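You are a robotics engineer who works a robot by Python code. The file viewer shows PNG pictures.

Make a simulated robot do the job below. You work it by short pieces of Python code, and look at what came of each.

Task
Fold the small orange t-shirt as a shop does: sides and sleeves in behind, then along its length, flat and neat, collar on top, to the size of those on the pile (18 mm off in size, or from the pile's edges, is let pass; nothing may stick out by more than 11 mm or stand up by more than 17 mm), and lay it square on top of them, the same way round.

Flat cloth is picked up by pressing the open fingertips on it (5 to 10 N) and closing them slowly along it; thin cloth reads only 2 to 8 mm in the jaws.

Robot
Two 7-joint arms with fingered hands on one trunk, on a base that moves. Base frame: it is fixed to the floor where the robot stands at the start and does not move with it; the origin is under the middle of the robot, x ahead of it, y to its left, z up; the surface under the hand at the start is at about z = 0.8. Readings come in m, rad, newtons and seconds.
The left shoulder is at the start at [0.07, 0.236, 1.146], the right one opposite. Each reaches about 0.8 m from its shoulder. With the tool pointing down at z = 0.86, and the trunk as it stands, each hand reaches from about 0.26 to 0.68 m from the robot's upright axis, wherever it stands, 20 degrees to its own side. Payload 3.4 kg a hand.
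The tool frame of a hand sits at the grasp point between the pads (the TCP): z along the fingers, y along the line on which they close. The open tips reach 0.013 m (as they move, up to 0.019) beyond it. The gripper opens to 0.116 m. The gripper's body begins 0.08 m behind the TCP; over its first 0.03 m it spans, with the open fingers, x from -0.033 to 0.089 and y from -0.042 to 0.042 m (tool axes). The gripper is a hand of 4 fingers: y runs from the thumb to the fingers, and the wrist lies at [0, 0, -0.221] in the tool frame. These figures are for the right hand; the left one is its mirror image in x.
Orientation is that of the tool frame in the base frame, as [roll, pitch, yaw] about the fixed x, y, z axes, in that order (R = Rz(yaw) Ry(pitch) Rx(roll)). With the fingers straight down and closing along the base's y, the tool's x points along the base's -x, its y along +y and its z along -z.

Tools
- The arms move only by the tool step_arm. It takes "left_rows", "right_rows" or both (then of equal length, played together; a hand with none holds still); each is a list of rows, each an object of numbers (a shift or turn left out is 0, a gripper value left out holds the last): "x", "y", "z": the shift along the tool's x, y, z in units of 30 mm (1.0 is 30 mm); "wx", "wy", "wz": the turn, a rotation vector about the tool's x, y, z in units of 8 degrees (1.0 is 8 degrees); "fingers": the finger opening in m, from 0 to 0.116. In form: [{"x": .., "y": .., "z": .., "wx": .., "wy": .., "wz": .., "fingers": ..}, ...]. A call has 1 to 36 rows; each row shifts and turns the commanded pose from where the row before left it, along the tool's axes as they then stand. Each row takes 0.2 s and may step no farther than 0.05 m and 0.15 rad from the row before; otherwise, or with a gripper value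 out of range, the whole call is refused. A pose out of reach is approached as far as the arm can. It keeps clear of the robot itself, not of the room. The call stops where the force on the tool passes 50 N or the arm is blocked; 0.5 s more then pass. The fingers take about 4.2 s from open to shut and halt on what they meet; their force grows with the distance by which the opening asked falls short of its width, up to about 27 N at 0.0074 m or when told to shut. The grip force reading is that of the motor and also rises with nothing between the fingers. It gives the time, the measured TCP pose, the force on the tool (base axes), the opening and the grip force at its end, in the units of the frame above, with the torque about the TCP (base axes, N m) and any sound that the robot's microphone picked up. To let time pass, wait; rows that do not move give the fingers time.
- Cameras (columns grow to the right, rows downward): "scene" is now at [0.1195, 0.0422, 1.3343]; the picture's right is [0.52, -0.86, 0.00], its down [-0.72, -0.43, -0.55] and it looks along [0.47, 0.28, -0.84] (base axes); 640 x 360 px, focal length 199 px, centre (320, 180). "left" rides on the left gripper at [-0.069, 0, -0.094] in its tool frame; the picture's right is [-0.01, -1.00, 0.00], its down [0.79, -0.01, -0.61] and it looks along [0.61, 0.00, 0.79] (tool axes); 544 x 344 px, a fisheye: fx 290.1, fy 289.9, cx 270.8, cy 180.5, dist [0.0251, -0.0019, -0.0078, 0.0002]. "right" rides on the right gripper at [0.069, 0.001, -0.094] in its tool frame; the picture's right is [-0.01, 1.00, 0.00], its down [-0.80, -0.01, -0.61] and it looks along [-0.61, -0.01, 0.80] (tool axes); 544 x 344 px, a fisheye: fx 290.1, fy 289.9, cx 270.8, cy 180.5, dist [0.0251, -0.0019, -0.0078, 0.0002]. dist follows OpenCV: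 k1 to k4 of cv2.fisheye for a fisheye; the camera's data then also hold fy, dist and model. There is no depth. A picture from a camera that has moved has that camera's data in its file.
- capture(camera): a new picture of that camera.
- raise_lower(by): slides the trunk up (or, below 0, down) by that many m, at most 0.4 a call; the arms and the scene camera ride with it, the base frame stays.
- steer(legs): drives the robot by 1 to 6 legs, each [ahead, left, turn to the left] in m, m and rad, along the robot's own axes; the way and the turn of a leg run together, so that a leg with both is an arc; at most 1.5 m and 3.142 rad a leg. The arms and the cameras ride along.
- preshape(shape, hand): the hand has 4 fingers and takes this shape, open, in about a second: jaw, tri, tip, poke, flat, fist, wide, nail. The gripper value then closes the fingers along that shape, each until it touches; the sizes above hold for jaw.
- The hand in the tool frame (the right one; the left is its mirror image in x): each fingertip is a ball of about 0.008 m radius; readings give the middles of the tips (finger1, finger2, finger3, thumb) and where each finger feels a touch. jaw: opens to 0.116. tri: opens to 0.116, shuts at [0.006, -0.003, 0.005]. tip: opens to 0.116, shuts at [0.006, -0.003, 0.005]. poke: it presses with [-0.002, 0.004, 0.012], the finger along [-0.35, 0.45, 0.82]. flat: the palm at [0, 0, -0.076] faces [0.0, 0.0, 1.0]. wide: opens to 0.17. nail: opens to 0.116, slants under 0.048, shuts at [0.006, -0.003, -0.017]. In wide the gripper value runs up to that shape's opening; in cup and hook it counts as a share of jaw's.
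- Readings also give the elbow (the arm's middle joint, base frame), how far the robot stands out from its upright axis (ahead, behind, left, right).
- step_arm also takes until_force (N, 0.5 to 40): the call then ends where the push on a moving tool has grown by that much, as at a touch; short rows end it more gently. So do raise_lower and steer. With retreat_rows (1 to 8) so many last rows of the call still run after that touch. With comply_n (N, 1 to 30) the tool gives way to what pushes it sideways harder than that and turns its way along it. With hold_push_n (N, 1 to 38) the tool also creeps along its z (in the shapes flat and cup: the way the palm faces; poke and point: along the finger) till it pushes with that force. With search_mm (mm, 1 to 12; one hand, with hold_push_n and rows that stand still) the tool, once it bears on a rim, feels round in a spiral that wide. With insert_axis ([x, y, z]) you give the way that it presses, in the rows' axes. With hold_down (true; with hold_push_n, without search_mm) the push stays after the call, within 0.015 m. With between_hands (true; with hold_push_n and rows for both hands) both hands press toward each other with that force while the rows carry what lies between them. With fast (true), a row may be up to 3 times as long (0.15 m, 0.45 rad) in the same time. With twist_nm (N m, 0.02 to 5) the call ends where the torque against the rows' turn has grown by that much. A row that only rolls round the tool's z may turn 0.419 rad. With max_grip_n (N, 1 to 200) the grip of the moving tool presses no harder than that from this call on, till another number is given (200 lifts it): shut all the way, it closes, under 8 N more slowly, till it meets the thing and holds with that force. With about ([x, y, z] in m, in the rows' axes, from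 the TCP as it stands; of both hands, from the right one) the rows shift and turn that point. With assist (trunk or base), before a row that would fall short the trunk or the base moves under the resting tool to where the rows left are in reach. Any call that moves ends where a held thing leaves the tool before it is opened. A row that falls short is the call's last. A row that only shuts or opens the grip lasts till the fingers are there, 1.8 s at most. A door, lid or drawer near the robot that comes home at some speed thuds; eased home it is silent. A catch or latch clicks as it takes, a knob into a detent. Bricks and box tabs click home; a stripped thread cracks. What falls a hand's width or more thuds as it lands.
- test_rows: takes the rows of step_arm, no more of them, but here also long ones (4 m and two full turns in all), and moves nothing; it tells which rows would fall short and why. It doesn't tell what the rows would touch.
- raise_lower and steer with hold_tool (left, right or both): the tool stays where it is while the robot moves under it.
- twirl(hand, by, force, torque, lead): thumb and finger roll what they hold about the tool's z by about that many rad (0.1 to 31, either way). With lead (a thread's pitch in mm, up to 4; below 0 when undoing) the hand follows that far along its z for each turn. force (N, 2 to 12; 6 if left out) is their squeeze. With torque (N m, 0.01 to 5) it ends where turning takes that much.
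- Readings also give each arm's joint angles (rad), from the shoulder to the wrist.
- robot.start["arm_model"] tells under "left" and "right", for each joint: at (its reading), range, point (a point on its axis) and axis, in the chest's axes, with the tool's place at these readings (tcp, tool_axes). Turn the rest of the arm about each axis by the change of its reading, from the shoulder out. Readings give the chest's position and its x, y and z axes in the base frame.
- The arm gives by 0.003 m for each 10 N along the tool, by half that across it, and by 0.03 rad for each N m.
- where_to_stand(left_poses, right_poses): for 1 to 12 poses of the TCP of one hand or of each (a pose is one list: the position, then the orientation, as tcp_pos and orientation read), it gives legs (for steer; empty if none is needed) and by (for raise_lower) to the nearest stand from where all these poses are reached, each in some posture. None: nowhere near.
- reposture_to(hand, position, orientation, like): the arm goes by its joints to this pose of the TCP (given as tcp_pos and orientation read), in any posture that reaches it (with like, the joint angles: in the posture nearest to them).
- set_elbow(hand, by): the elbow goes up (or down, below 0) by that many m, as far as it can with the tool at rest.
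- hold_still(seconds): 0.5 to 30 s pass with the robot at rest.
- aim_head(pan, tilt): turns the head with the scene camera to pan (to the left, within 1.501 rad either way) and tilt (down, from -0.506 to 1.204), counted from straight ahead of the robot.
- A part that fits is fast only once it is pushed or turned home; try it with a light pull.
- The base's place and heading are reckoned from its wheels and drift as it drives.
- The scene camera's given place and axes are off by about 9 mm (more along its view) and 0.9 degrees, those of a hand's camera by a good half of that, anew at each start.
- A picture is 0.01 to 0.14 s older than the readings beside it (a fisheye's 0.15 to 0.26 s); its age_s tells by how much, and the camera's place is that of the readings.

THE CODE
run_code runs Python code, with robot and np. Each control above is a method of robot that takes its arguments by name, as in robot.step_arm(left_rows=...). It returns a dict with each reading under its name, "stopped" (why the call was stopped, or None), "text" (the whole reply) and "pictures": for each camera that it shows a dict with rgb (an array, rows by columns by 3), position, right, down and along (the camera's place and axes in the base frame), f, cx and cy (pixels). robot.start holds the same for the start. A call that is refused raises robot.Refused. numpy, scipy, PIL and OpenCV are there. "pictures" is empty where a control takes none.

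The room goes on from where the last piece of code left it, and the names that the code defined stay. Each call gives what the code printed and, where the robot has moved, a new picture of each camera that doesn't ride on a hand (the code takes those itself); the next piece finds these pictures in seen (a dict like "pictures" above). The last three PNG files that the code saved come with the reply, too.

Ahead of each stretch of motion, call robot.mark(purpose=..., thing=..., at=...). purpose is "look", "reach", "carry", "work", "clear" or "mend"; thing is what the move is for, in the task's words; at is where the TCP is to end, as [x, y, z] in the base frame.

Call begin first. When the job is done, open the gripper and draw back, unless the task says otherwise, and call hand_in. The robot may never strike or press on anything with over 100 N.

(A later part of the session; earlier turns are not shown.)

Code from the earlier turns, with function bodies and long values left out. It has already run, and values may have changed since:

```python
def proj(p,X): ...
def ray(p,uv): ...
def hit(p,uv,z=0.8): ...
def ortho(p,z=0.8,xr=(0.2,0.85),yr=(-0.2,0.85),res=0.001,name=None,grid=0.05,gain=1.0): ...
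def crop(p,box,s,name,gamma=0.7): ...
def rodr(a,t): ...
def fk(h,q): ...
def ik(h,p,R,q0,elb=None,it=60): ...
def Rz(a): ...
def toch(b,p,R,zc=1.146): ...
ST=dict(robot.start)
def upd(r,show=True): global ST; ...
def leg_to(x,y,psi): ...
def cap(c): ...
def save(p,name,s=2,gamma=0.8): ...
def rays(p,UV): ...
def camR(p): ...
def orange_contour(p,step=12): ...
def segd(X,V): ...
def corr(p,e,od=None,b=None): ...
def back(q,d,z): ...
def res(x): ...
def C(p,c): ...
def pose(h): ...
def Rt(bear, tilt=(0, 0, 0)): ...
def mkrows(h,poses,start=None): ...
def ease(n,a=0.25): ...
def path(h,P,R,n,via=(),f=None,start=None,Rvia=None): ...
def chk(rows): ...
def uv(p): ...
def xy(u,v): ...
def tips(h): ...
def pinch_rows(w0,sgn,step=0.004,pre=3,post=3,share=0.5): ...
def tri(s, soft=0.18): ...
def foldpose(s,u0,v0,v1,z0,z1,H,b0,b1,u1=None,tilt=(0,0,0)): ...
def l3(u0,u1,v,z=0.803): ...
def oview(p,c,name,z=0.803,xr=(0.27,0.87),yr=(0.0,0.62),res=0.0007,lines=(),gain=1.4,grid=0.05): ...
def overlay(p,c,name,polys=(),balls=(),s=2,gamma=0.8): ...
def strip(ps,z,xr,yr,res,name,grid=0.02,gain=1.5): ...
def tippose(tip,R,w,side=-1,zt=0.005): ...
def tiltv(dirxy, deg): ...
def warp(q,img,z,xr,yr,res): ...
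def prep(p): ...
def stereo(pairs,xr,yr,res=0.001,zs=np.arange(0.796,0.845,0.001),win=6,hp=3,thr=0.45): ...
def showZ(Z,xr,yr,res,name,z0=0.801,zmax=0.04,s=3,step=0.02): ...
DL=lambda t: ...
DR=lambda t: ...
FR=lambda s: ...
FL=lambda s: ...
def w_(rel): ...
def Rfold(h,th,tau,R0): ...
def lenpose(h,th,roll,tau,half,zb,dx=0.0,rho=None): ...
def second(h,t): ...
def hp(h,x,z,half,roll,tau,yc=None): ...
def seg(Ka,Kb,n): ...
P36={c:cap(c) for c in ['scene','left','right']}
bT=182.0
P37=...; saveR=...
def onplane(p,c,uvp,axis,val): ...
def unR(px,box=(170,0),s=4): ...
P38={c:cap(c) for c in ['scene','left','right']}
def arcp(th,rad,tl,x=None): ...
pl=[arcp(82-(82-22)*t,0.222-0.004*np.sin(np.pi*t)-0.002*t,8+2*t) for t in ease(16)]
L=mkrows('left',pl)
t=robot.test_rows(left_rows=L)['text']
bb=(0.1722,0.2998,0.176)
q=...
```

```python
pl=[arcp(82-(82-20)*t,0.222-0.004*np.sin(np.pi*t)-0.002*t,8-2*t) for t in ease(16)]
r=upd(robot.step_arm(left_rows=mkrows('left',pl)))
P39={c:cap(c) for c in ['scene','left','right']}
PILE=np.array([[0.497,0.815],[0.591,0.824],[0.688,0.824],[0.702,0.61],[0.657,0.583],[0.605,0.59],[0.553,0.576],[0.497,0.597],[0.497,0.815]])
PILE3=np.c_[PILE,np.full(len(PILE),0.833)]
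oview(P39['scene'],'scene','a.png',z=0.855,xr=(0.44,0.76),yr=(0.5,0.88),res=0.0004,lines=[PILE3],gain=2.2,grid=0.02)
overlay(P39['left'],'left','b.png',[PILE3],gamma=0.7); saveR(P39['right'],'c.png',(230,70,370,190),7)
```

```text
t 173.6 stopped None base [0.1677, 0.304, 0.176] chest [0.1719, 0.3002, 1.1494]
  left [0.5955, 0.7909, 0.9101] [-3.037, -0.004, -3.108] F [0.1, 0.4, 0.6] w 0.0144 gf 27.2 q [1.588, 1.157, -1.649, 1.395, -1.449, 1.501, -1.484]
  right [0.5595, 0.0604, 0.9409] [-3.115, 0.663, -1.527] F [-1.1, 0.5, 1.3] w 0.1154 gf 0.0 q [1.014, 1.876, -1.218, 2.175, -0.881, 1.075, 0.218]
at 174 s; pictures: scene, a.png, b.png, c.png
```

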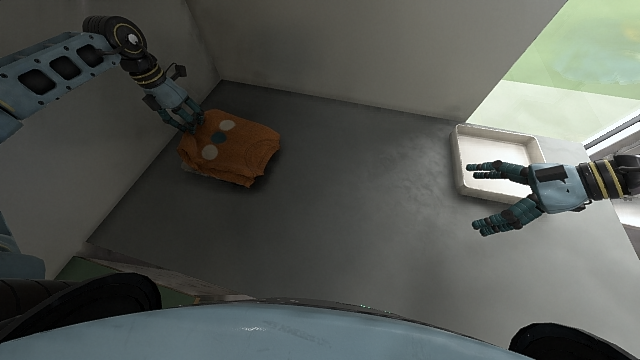

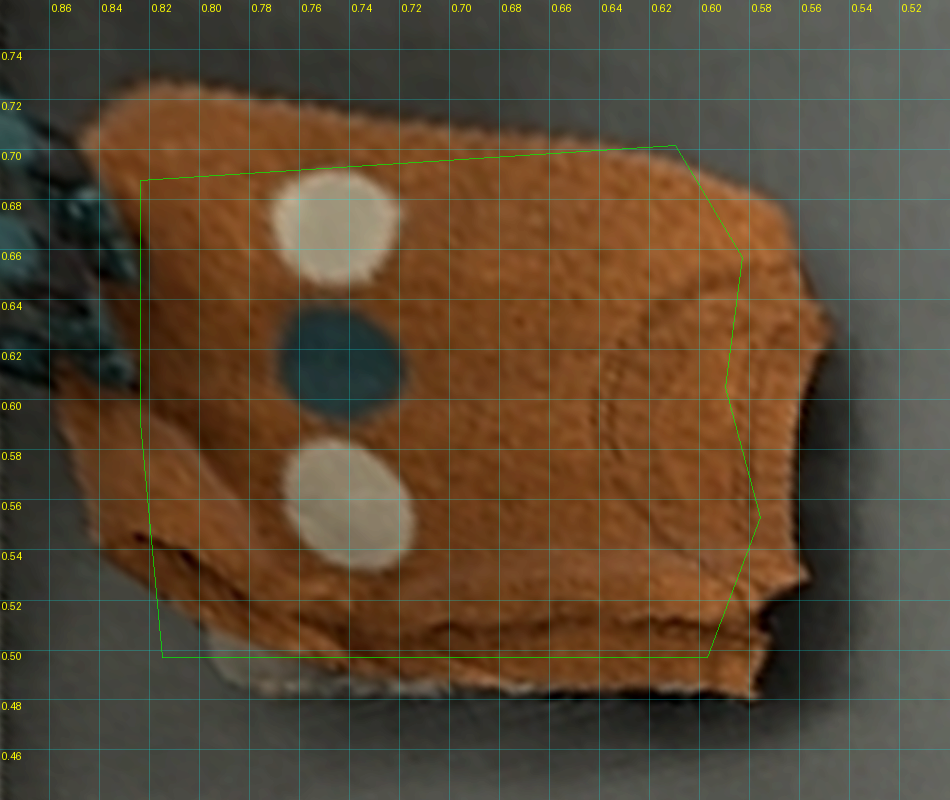

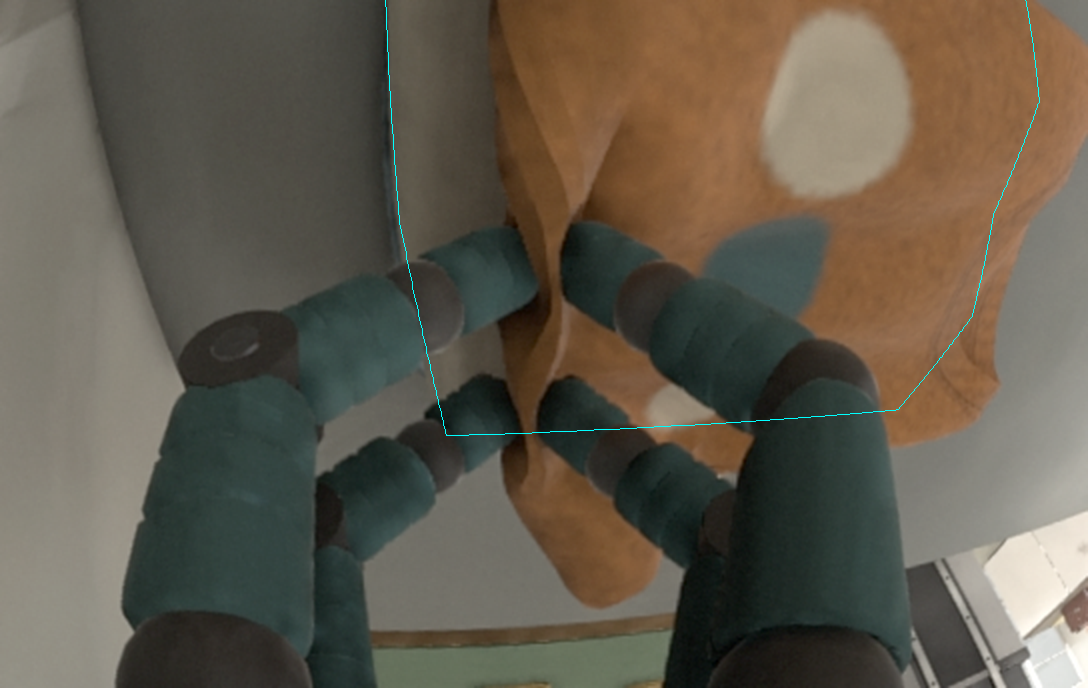

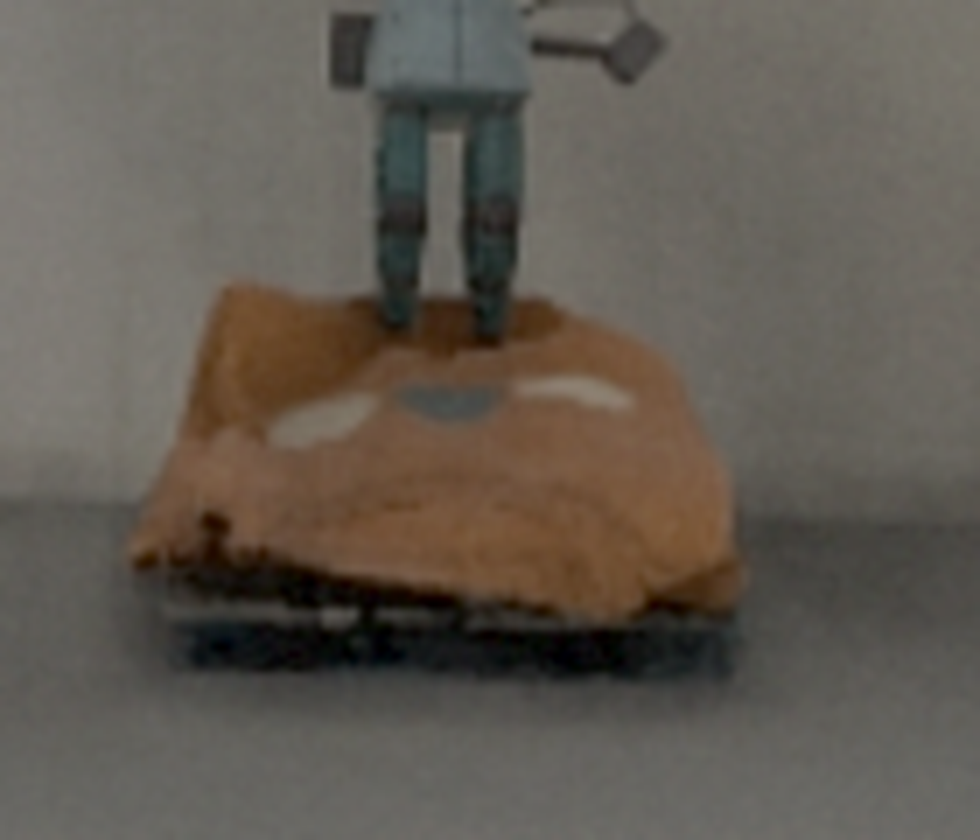

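```python
pl=path('left',[0.599,0.822,0.868],Rt(bT+8,tiltv([0,1],6)),10,via=[(0.599,0.812,0.893)])
pl=[(p,R,0.0) for p,R,_ in pl]
r=upd(robot.step_arm(left_rows=mkrows('left',pl)))
P40={c:cap(c) for c in ['scene','left','right']}
oview(P40['scene'],'scene','a.png',z=0.855,xr=(0.44,0.76),yr=(0.5,0.88),res=0.0004,lines=[PILE3],gain=2.2,grid=0.02)
overlay(P40['left'],'left','b.png',[PILE3,PILE3+[0,0,0.025]],gamma=0.7); saveR(P40['right'],'c.png',(230,70,370,190),7)
```

```text
t 176.1 stopped None base [0.1677, 0.304, 0.176] chest [0.1719, 0.3001, 1.1494]
  left [0.5988, 0.822, 0.8685] [-3.035, -0.019, -2.967] F [-0.4, -0.2, 0.7] w 0.0144 gf 27.1 q [1.501, 1.117, -1.663, 1.236, -1.44, 1.419, -1.471]
  right [0.5596, 0.0603, 0.9408] [-3.115, 0.663, -1.527] F [-1.1, 0.4, 1.4] w 0.1154 gf 0.0 q [1.014, 1.876, -1.218, 2.175, -0.881, 1.075, 0.218]
at 176 s; pictures: scene, a.png, b.png, c.png
```

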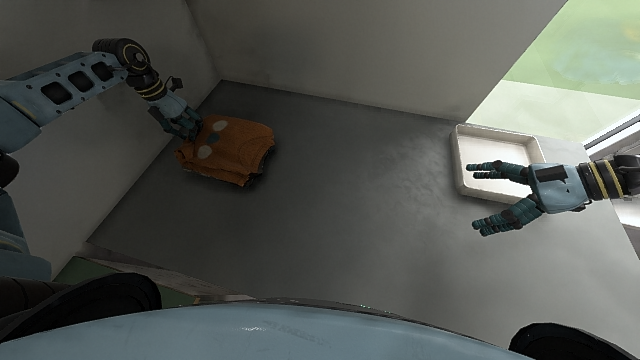

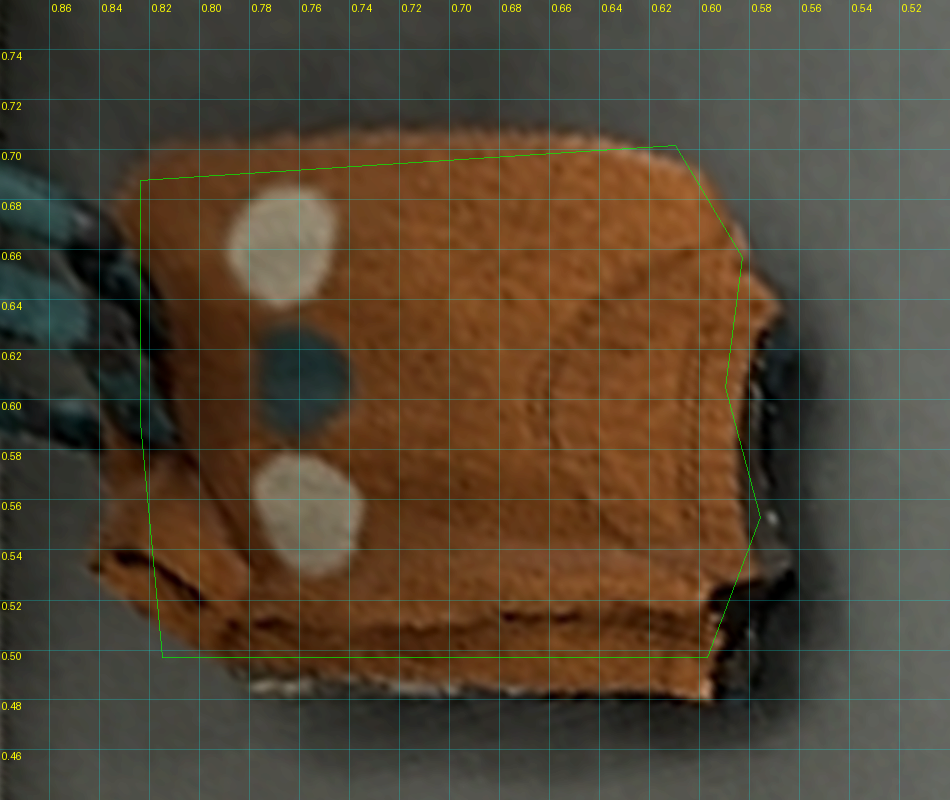

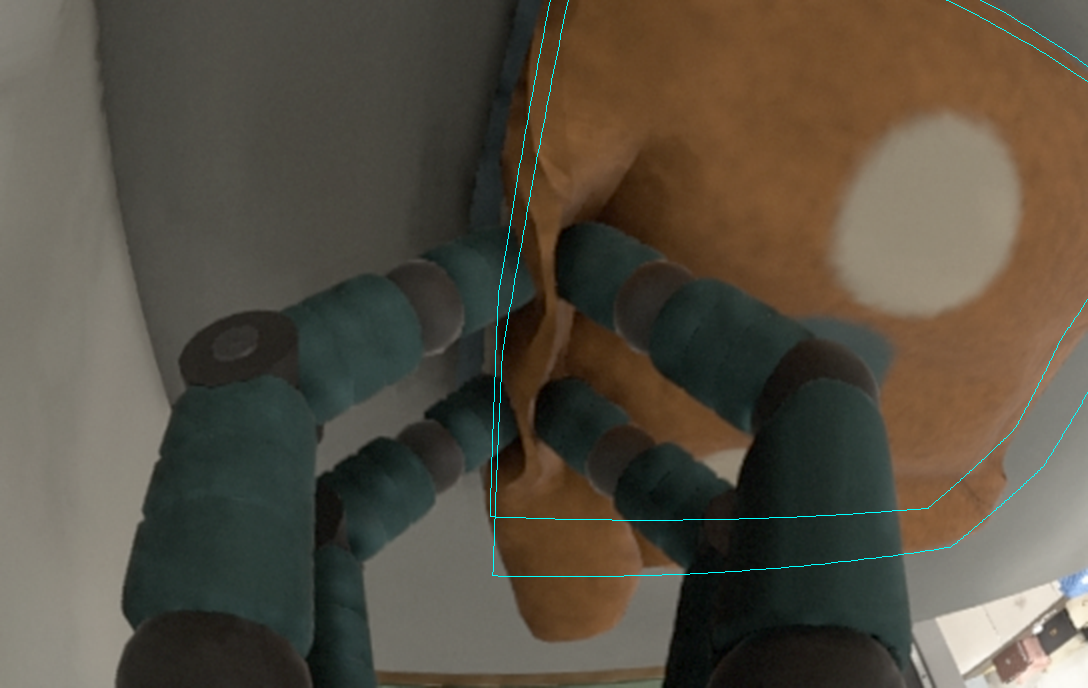

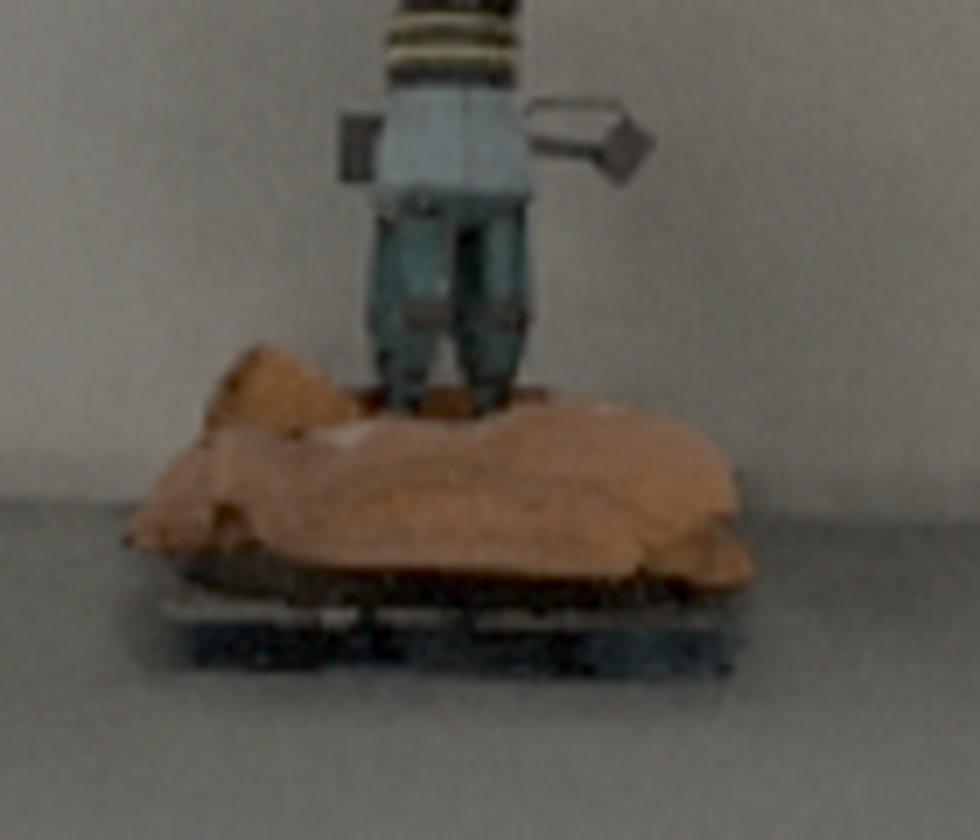

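```python
Rr_=Rt(bT+4,tiltv([0,1],6))
pl=[([0.598,0.819,0.863],Rt(bT+6,tiltv([0,1],6)),0.0),([0.597,0.815,0.859],Rr_,0.0),([0.597,0.813,0.857],Rr_,0.0)]
r=upd(robot.step_arm(left_rows=mkrows('left',pl)))
pl=[([0.597,0.813+dy,0.857+dz],Rr_,w) for w,dy,dz in [(0.005,0.001,0),(0.010,0.003,0),(0.016,0.005,0.001),(0.022,0.007,0.002),(0.028,0.009,0.004),(0.034,0.011,0.009),(0.04,0.011,0.02),(0.045,0.008,0.04)]]
pl+=path('left',[0.605,0.76,1.0],Rt(bT),9,start=(np.array(pl[-1][0]),Rr_))
pl=[(p,R,w if w is not None else min(0.09,0.05+0.0055*(i-8))) for i,(p,R,w) in enumerate(pl)]
robot.mark(purpose='clear',thing='folded orange t-shirt on the pile',at=[0.605,0.76,1.0])
r=upd(robot.step_arm(left_rows=mkrows('left',pl)))
P41={c:cap(c) for c in ['scene','left','right']}
oview(P41['scene'],'scene','a.png',z=0.86,xr=(0.44,0.76),yr=(0.5,0.88),res=0.0004,lines=[PILE3],gain=2.2,grid=0.02)
overlay(P41['left'],'left','b.png',[PILE3+[0,0,0.02]],gamma=0.7); saveR(P41['right'],'c.png',(230,90,370,190),7)
```

```text
t 177.2 stopped None base [0.1677, 0.3041, 0.176] chest [0.1716, 0.3001, 1.1509]
  left [0.5972, 0.8139, 0.8579] [-3.037, -0.009, -3.039] F [0.2, 2.0, 3.8] w 0.0145 gf 27.3 q [1.506, 1.121, -1.71, 1.271, -1.433, 1.374, -1.515]
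  right [0.5594, 0.0604, 0.9409] [-3.115, 0.663, -1.527] F [-1.1, 0.5, 1.4] w 0.1154 gf 0.0 q [1.012, 1.874, -1.222, 2.173, -0.883, 1.072, 0.215]
t 181.1 stopped None base [0.1677, 0.304, 0.176] chest [0.172, 0.3, 1.1508]
  left [0.6054, 0.7593, 0.9985] [3.14, -0.002, -3.11] F [-0.2, 0.2, -0.5] w 0.0914 gf 0.1 q [1.747, 1.091, -1.595, 1.484, -1.503, 1.71, -1.319]
  right [0.5596, 0.0602, 0.9408] [-3.115, 0.663, -1.527] F [-1.3, 0.5, 1.1] w 0.1154 gf 0.1 q [1.012, 1.874, -1.222, 2.173, -0.883, 1.072, 0.215]
at 181 s; pictures: scene, a.png, b.png, c.png
```

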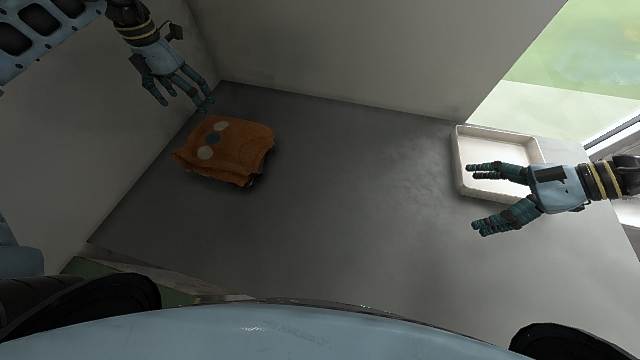

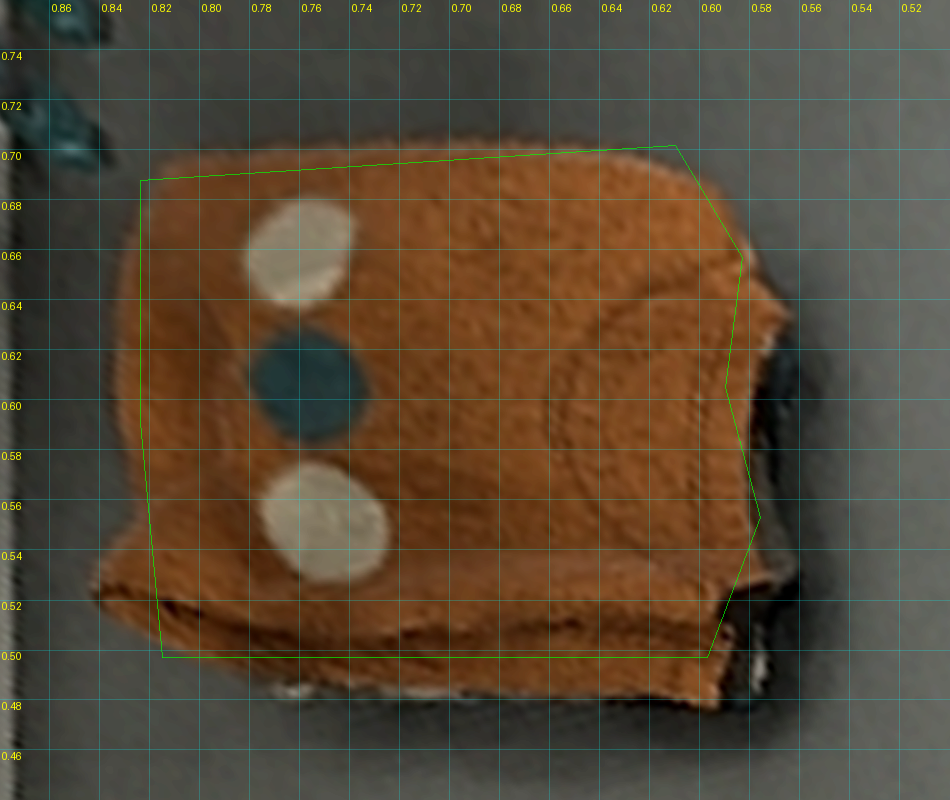

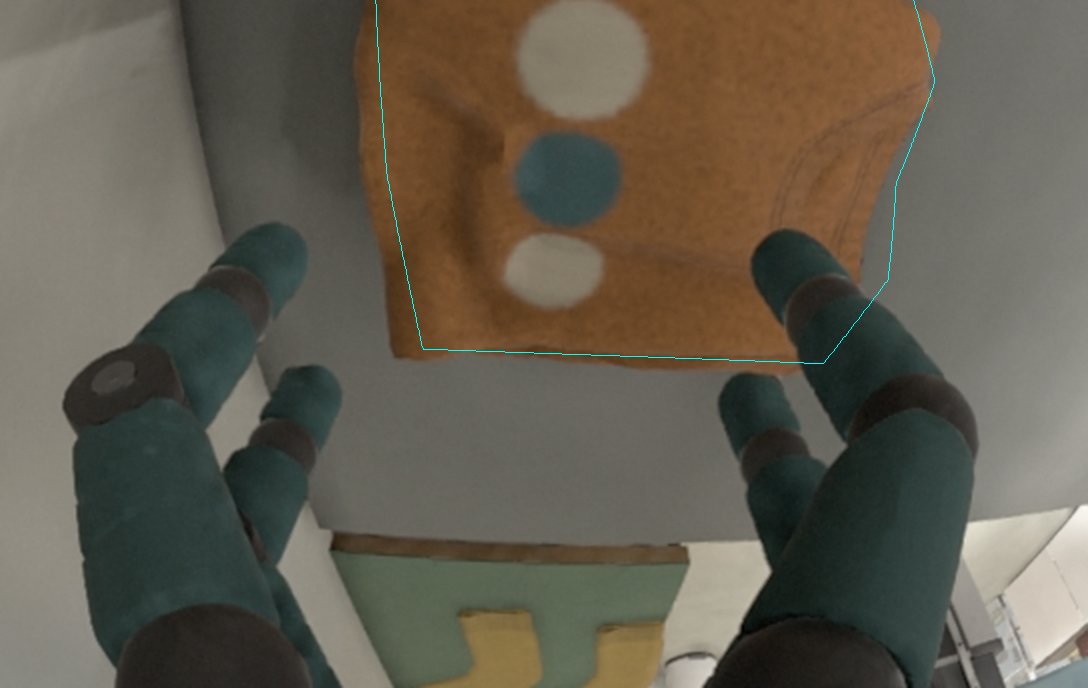

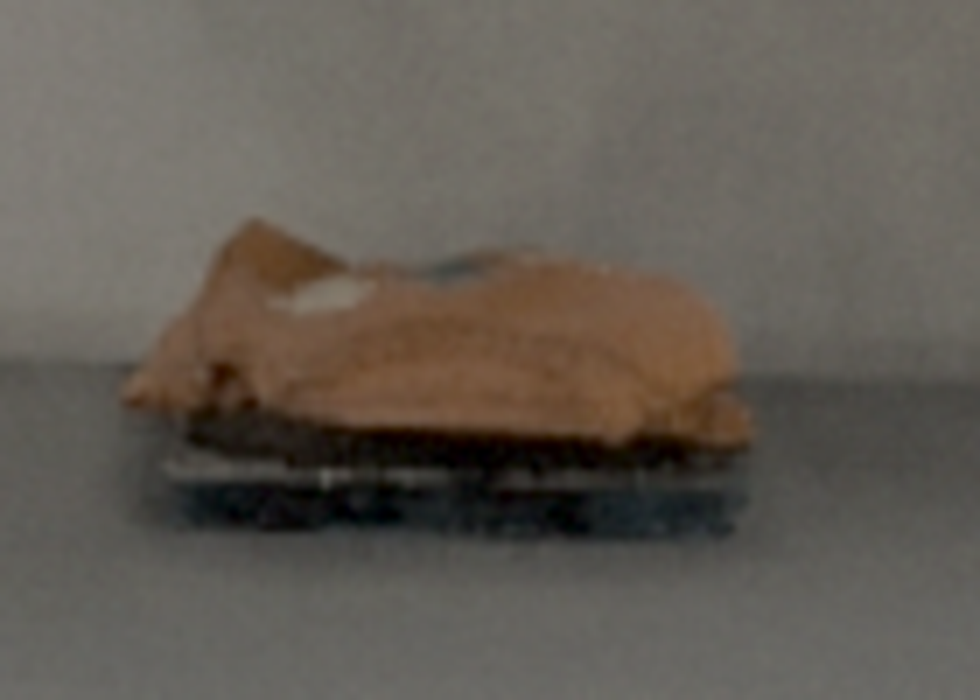

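```python
def tri3(obs):
    A=np.zeros((3,3)); b=np.zeros(3); ls=[]
    for p,c,px in obs:
        q=C(p,c); d=ray(q,px); M=np.eye(3)-np.outer(d,d); A+=M; b+=M@q['position']; ls.append((M,q['position']))
    X=np.linalg.solve(A,b); return X.round(4),[round(1000*np.linalg.norm(M@(X-o)),1) for M,o in ls]
def from_ortho(p,c,px,z,xr,yr,res): return proj(C(p,c),np.array([xr[1]-px[1]*res,yr[1]-px[0]*res,z]))
so=lambda px:(P41['scene'],'scene',from_ortho(P41['scene'],'scene',px,0.86,(0.44,0.76),(0.5,0.88),0.0004))
lo=lambda px:(P41['left'],'left',(px[0]/2-0.25,px[1]/2-0.25))
ro=lambda px:(P41['right'],'right',unR(px,(230,90),7))
for nm,o in [('dotP',[so((300,253)),lo((583,58))]),('dotM',[so((308,385)),lo((568,179))]),('dotQ',[so((324,522)),lo((554,271)),ro((322,297))]),('cornerQ',[so((95,597)),lo((395,356)),ro((255,220))]),('tipP',[so((792,315)),lo((941,32)),ro((622,443))]),('tipQ',[so((768,580)),ro((292,420))]),('hemQ',[so((717,708)),ro((122,402))])]:
    print(nm,*tri3(o))
xr,yr=(0.46,0.72),(0.55,0.86)
Z,S=stereo([(P41['left'],'left'),(P41['scene'],'scene')],xr,yr,zs=np.arange(0.83,0.91,0.001),thr=0.3,win=9,hp=6); showZ(Z,xr,yr,0.001,'a.png',z0=0.833,zmax=0.07)
crop(P41['scene'],(160,100,290,200),9,'b.png',0.55)
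```

```text
dotP [0.6457 0.7437 0.8772] [np.float64(0.5), np.float64(0.5)]
dotM [0.5976 0.7458 0.8724] [np.float64(0.4), np.float64(0.4)]
dotQ [0.5508 0.7494 0.8614] [np.float64(0.3), np.float64(1.3), np.float64(1.5)]
cornerQ [0.5162 0.8209 0.8823] [np.float64(5.2), np.float64(1.6), np.float64(6.0)]
tipP [0.6623 0.5775 0.8368] [np.float64(9.3), np.float64(18.8), np.float64(11.7)]
tipQ [0.5414 0.5837 0.8423] [np.float64(4.2), np.float64(4.2)]
hemQ [0.4856 0.6033 0.8441] [np.float64(2.6), np.float64(2.6)]
at 181 s; pictures: a.png, b.png
```

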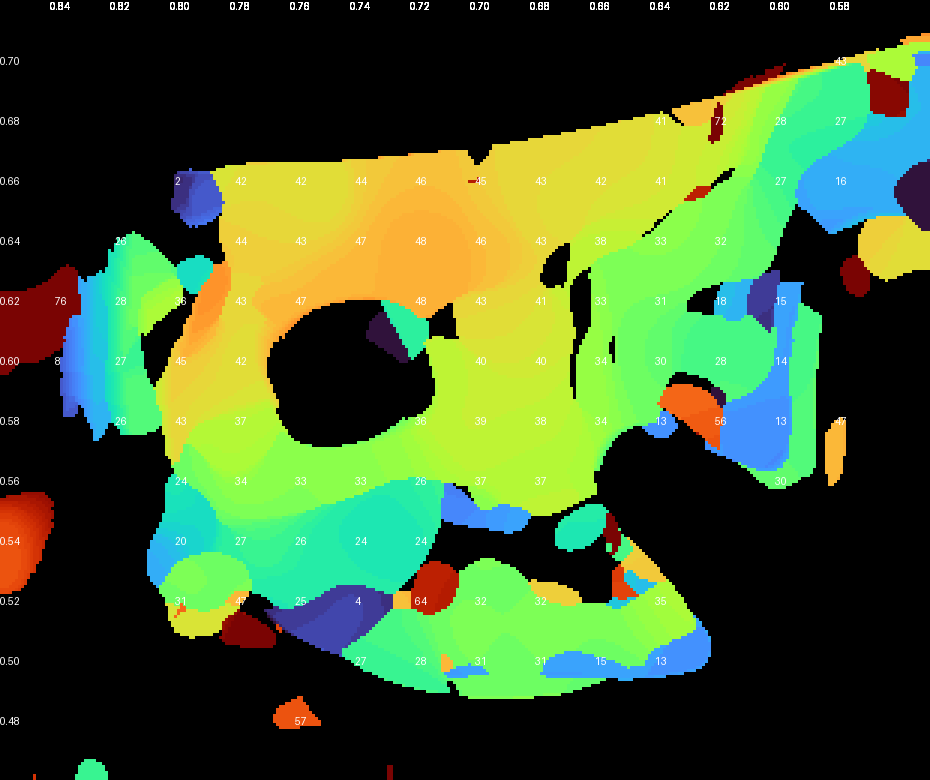

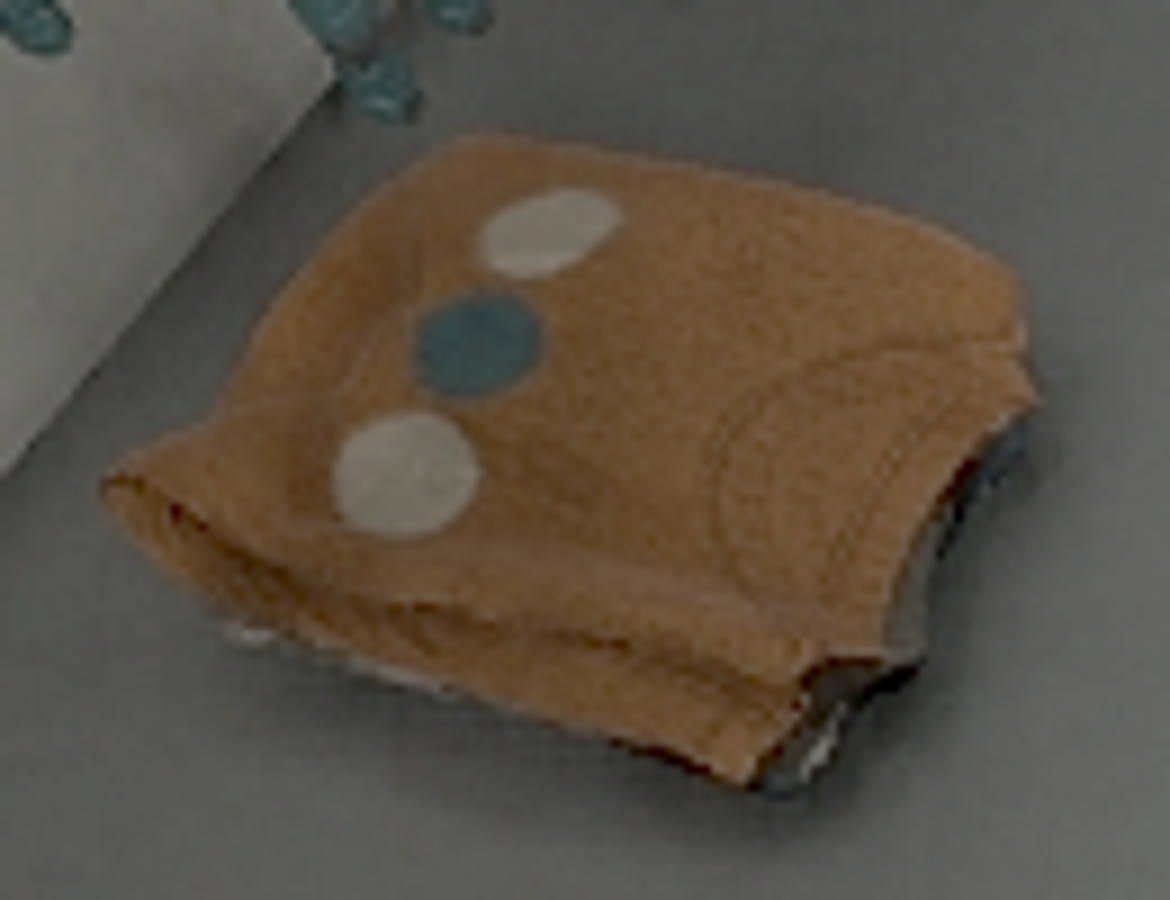

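```python
def pat_path(spots,zlow=0.858,zup=0.905,R=None,w=None,first=6,end=None):
    R=Rt(bT) if R is None else R
    pl=path('left',[*spots[0][:2],zup+0.005],R,first,f=w)
    for i,s in enumerate(spots):
        s=np.array(s); zl=s[2] if len(s)>2 else zlow; c=s[:2]
        if i>0:
            a=np.array(spots[i-1][:2]); n_=max(2,int(np.ceil(np.linalg.norm(c-a)/0.03)))
            for k in range(1,n_+1): pl.append(([*(a+(c-a)*k/n_),zup+0.006*np.sin(np.pi*k/n_)],R,None))
        for z in [zup-0.018,zl+0.013,zl+0.004,zl,zl,zl+0.012,zup-0.012]: pl.append(([*c,z],R,None))
    return pl
robot.mark(purpose='work',thing='pat the folded orange t-shirt flat on the pile',at=[0.533,0.775,0.858])
pl=pat_path([(0.533,0.775)],w=0.05,first=8)
L=mkrows('left',pl[:-2]); print(chk(L),len(L))
r=upd(robot.step_arm(left_rows=L))
P42={c:cap(c) for c in ['scene','left','right']}
save(P42['left'],'a.png',gamma=0.7); crop(P42['scene'],(150,80,290,200),8,'b.png',0.55); saveR(P42['right'],'c.png',(230,90,370,190),7)
```

```text
(np.float64(0.02300000000000002), np.float64(0.0006809844143010967)) 13
t 184.2 stopped None base [0.1676, 0.304, 0.176] chest [0.1705, 0.2991, 1.1509]
  left [0.5325, 0.7742, 0.8615] [3.138, 0.002, -3.101] F [-1.2, 0.4, 8.5] w 0.0487 gf 0.1 q [1.494, 1.358, -1.691, 1.766, -1.628, 1.382, -1.292]
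  right [0.5592, 0.0597, 0.9407] [-3.115, 0.663, -1.527] F [-1.1, 0.9, 1.4] w 0.1154 gf 0.0 q [1.011, 1.869, -1.222, 2.169, -0.885, 1.073, 0.216]
at 184 s; pictures: scene, a.png, b.png, c.png
```

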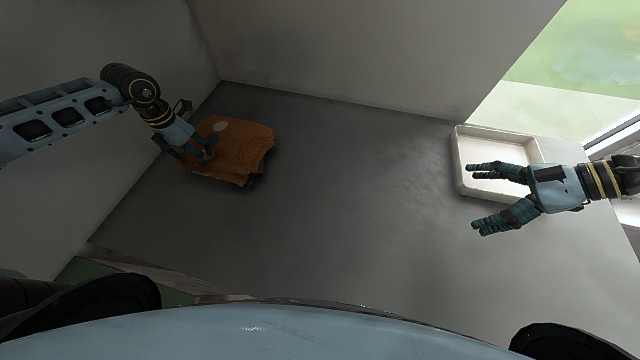

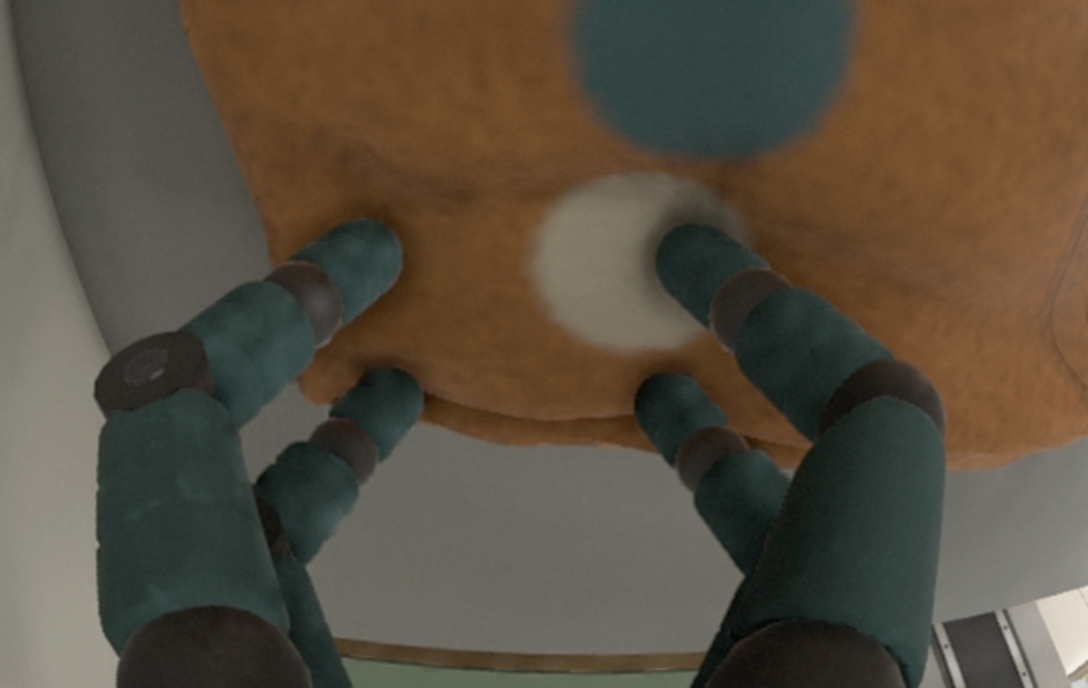

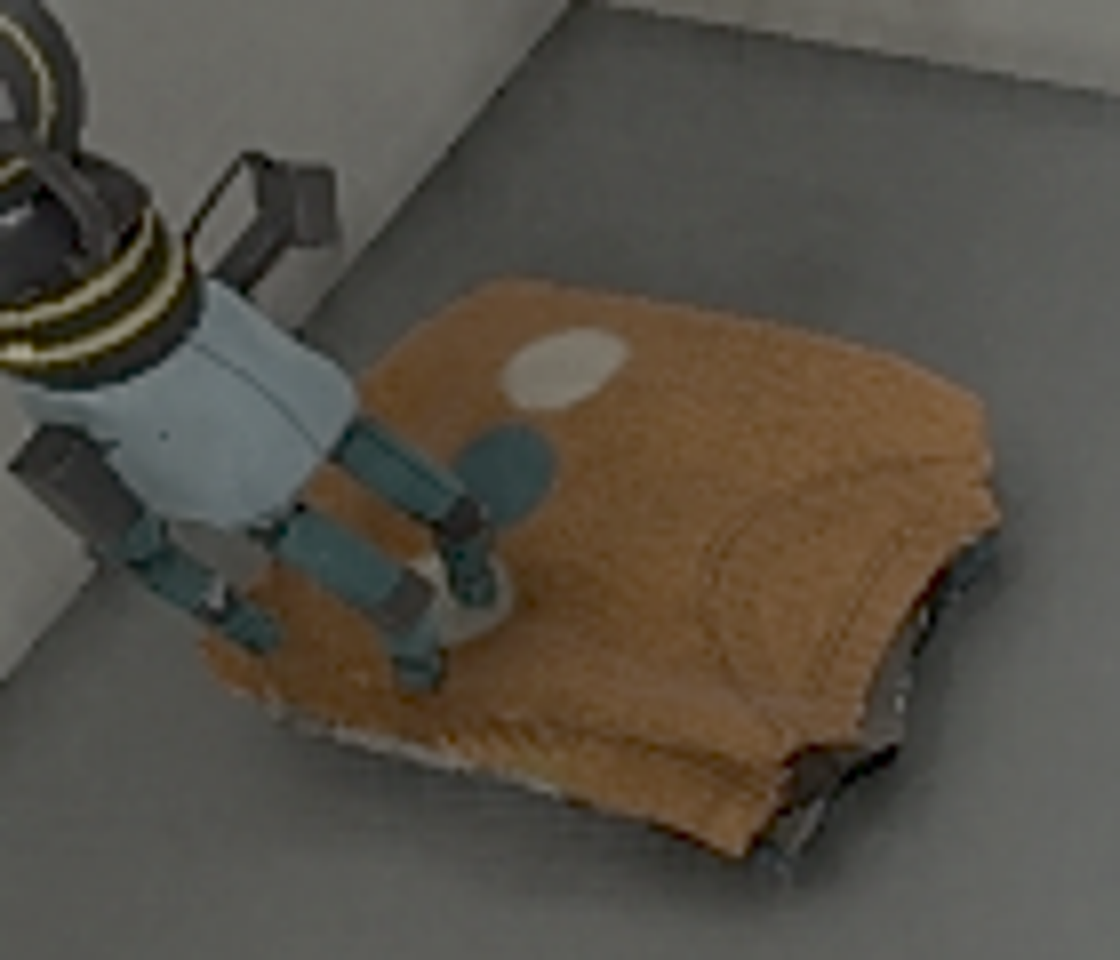

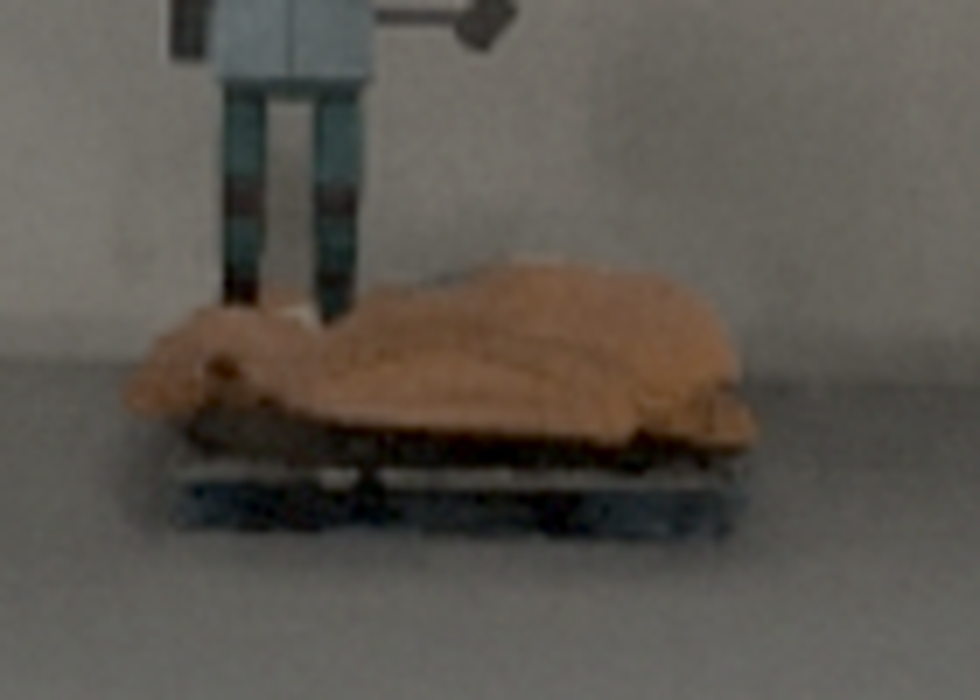

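```python
def pats(spots,zlow=0.860,zup=0.902,R=None,w=None,end=None):
    R=Rt(bT) if R is None else R
    p0,R0=pose('left'); pl=[]; a=p0[:2]
    if p0[2]<0.88: pl+=[([*a,p0[2]+0.012],R0,None),([*a,zup-0.012],R0,None)]
    for s in spots:
        c=np.array(s[:2]); zl=s[2] if len(s)>2 else zlow; n_=max(2,int(np.ceil(np.linalg.norm(c-a)/0.03)))
        z0=pl[-1][0][2] if pl else p0[2]
        for k in range(1,n_+1): pl.append(([*(a+(c-a)*k/n_),max(zup+0.006*np.sin(np.pi*k/n_),z0+(zup-z0)*k/n_)],R,w))
        for z in [zup-0.016,zl+0.012,zl+0.003,zl,zl,zl+0.012,zup-0.012]: pl.append(([*c,z],R,w))
        a=c
    if end is not None: pl+=path('left',end,R,6,start=(np.array(pl[-1][0]),R))
    return pl
robot.mark(purpose='work',thing='pat the folded orange t-shirt flat on the pile',at=[0.664,0.66,0.86])
pl=pats([(0.660,0.768),(0.664,0.668)],end=[0.64,0.70,0.965])
L=mkrows('left',pl); print(chk(L),len(L)); t=robot.test_rows(left_rows=L)['text']; print(t)
r=upd(robot.step_arm(left_rows=L))
P43={c:cap(c) for c in ['scene','left','right']}
overlay(P43['left'],'left','a.png',[PILE3+[0,0,0.02]],gamma=0.7); saveR(P43['right'],'c.png',(230,90,370,190),7)
oview(P43['scene'],'scene','b.png',z=0.86,xr=(0.44,0.76),yr=(0.5,0.88),res=0.0004,lines=[PILE3],gain=2.2,grid=0.02)
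```

```text
(np.float64(0.029880869639810778), np.float64(0.007019924619584222)) 31
every row is in reach
left fingertips at the last pose, as now bent (base frame): [[0.658, 0.734, 0.956], [0.62, 0.732, 0.956], [0.622, 0.668, 0.958], [0.659, 0.669, 0.957]]
t 191.1 stopped None base [0.1677, 0.304, 0.176] chest [0.1721, 0.2998, 1.1504]
  left [0.6399, 0.7004, 0.9614] [-3.14, -0.002, -3.112] F [-0.3, 0.2, -0.4] w 0.0502 gf 0.1 q [1.716, 0.935, -1.672, 1.461, -1.487, 1.593, -1.194]
  right [0.5596, 0.0601, 0.9408] [-3.117, 0.663, -1.527] F [-1.1, 1.0, 2.1] w 0.1154 gf 0.1 q [1.031, 1.873, -1.237, 2.175, -0.887, 1.077, 0.22]
at 191 s; pictures: scene, a.png, c.png, b.png
```

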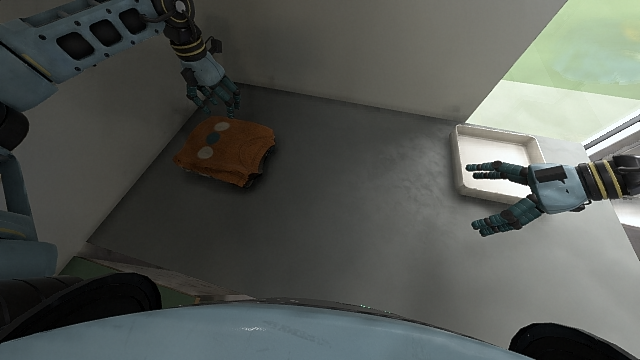

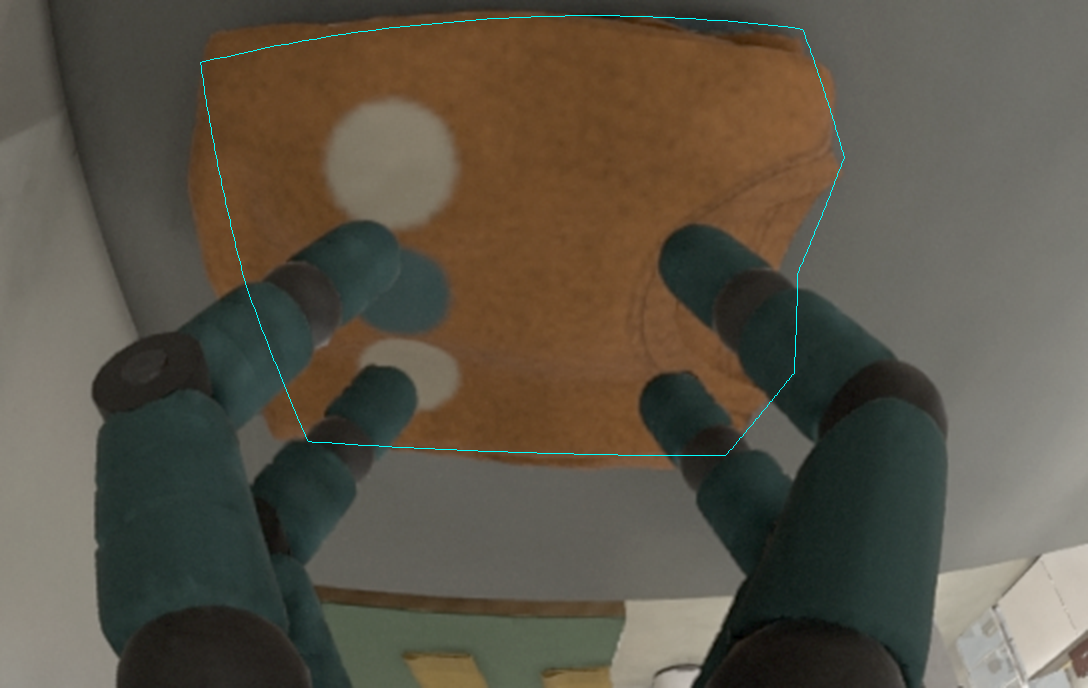

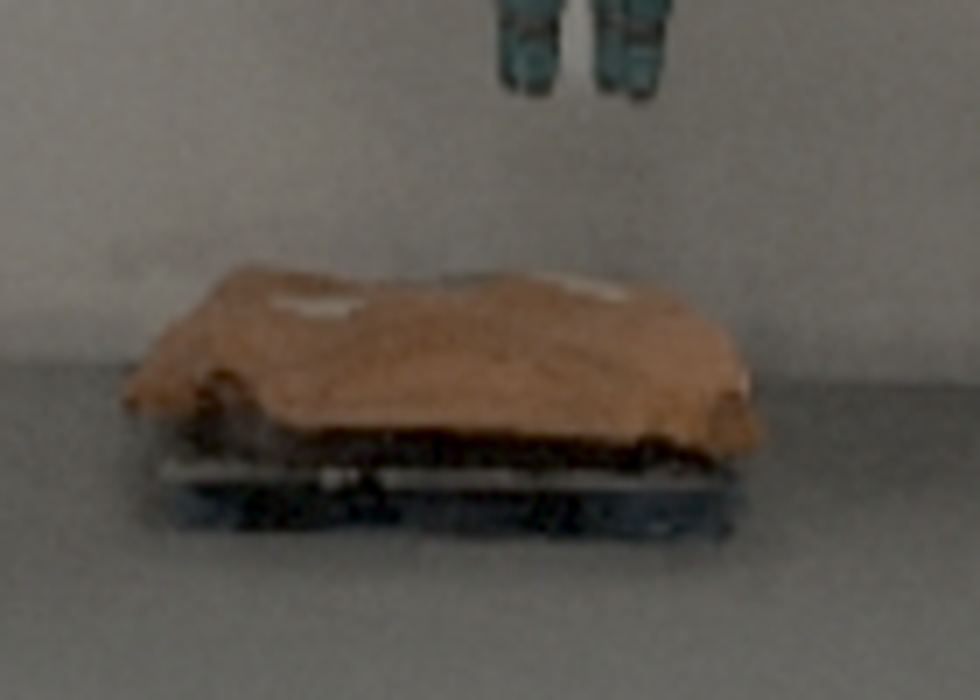

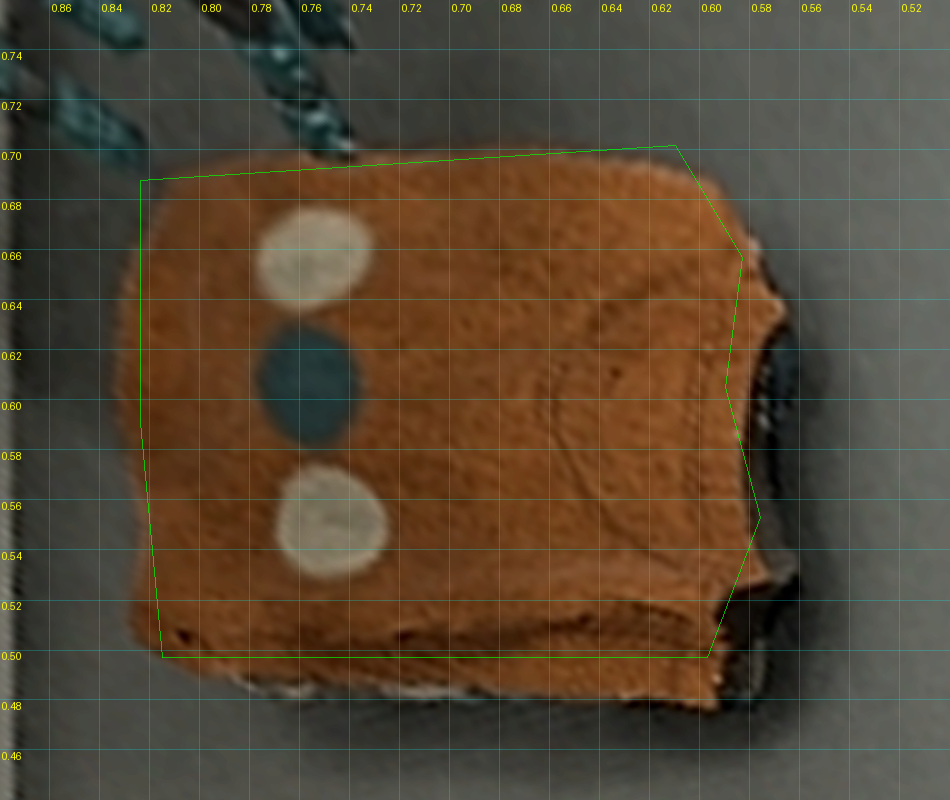

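```python
xr,yr=(0.46,0.73),(0.55,0.86)
Z,S=stereo([(P43['left'],'left'),(P43['scene'],'scene')],xr,yr,zs=np.arange(0.835,0.895,0.001),thr=0.3,win=9,hp=6); showZ(Z,xr,yr,0.001,'a.png',z0=0.833,zmax=0.07)
oview(P43['left'],'left','b.png',z=0.855,xr=(0.44,0.76),yr=(0.5,0.88),res=0.0004,lines=[PILE3],gain=1.8,grid=0.02)
crop(P43['scene'],(160,100,290,200),9,'c.png',0.55)
```

```text
at 191 s; pictures: a.png, b.png, c.png
```

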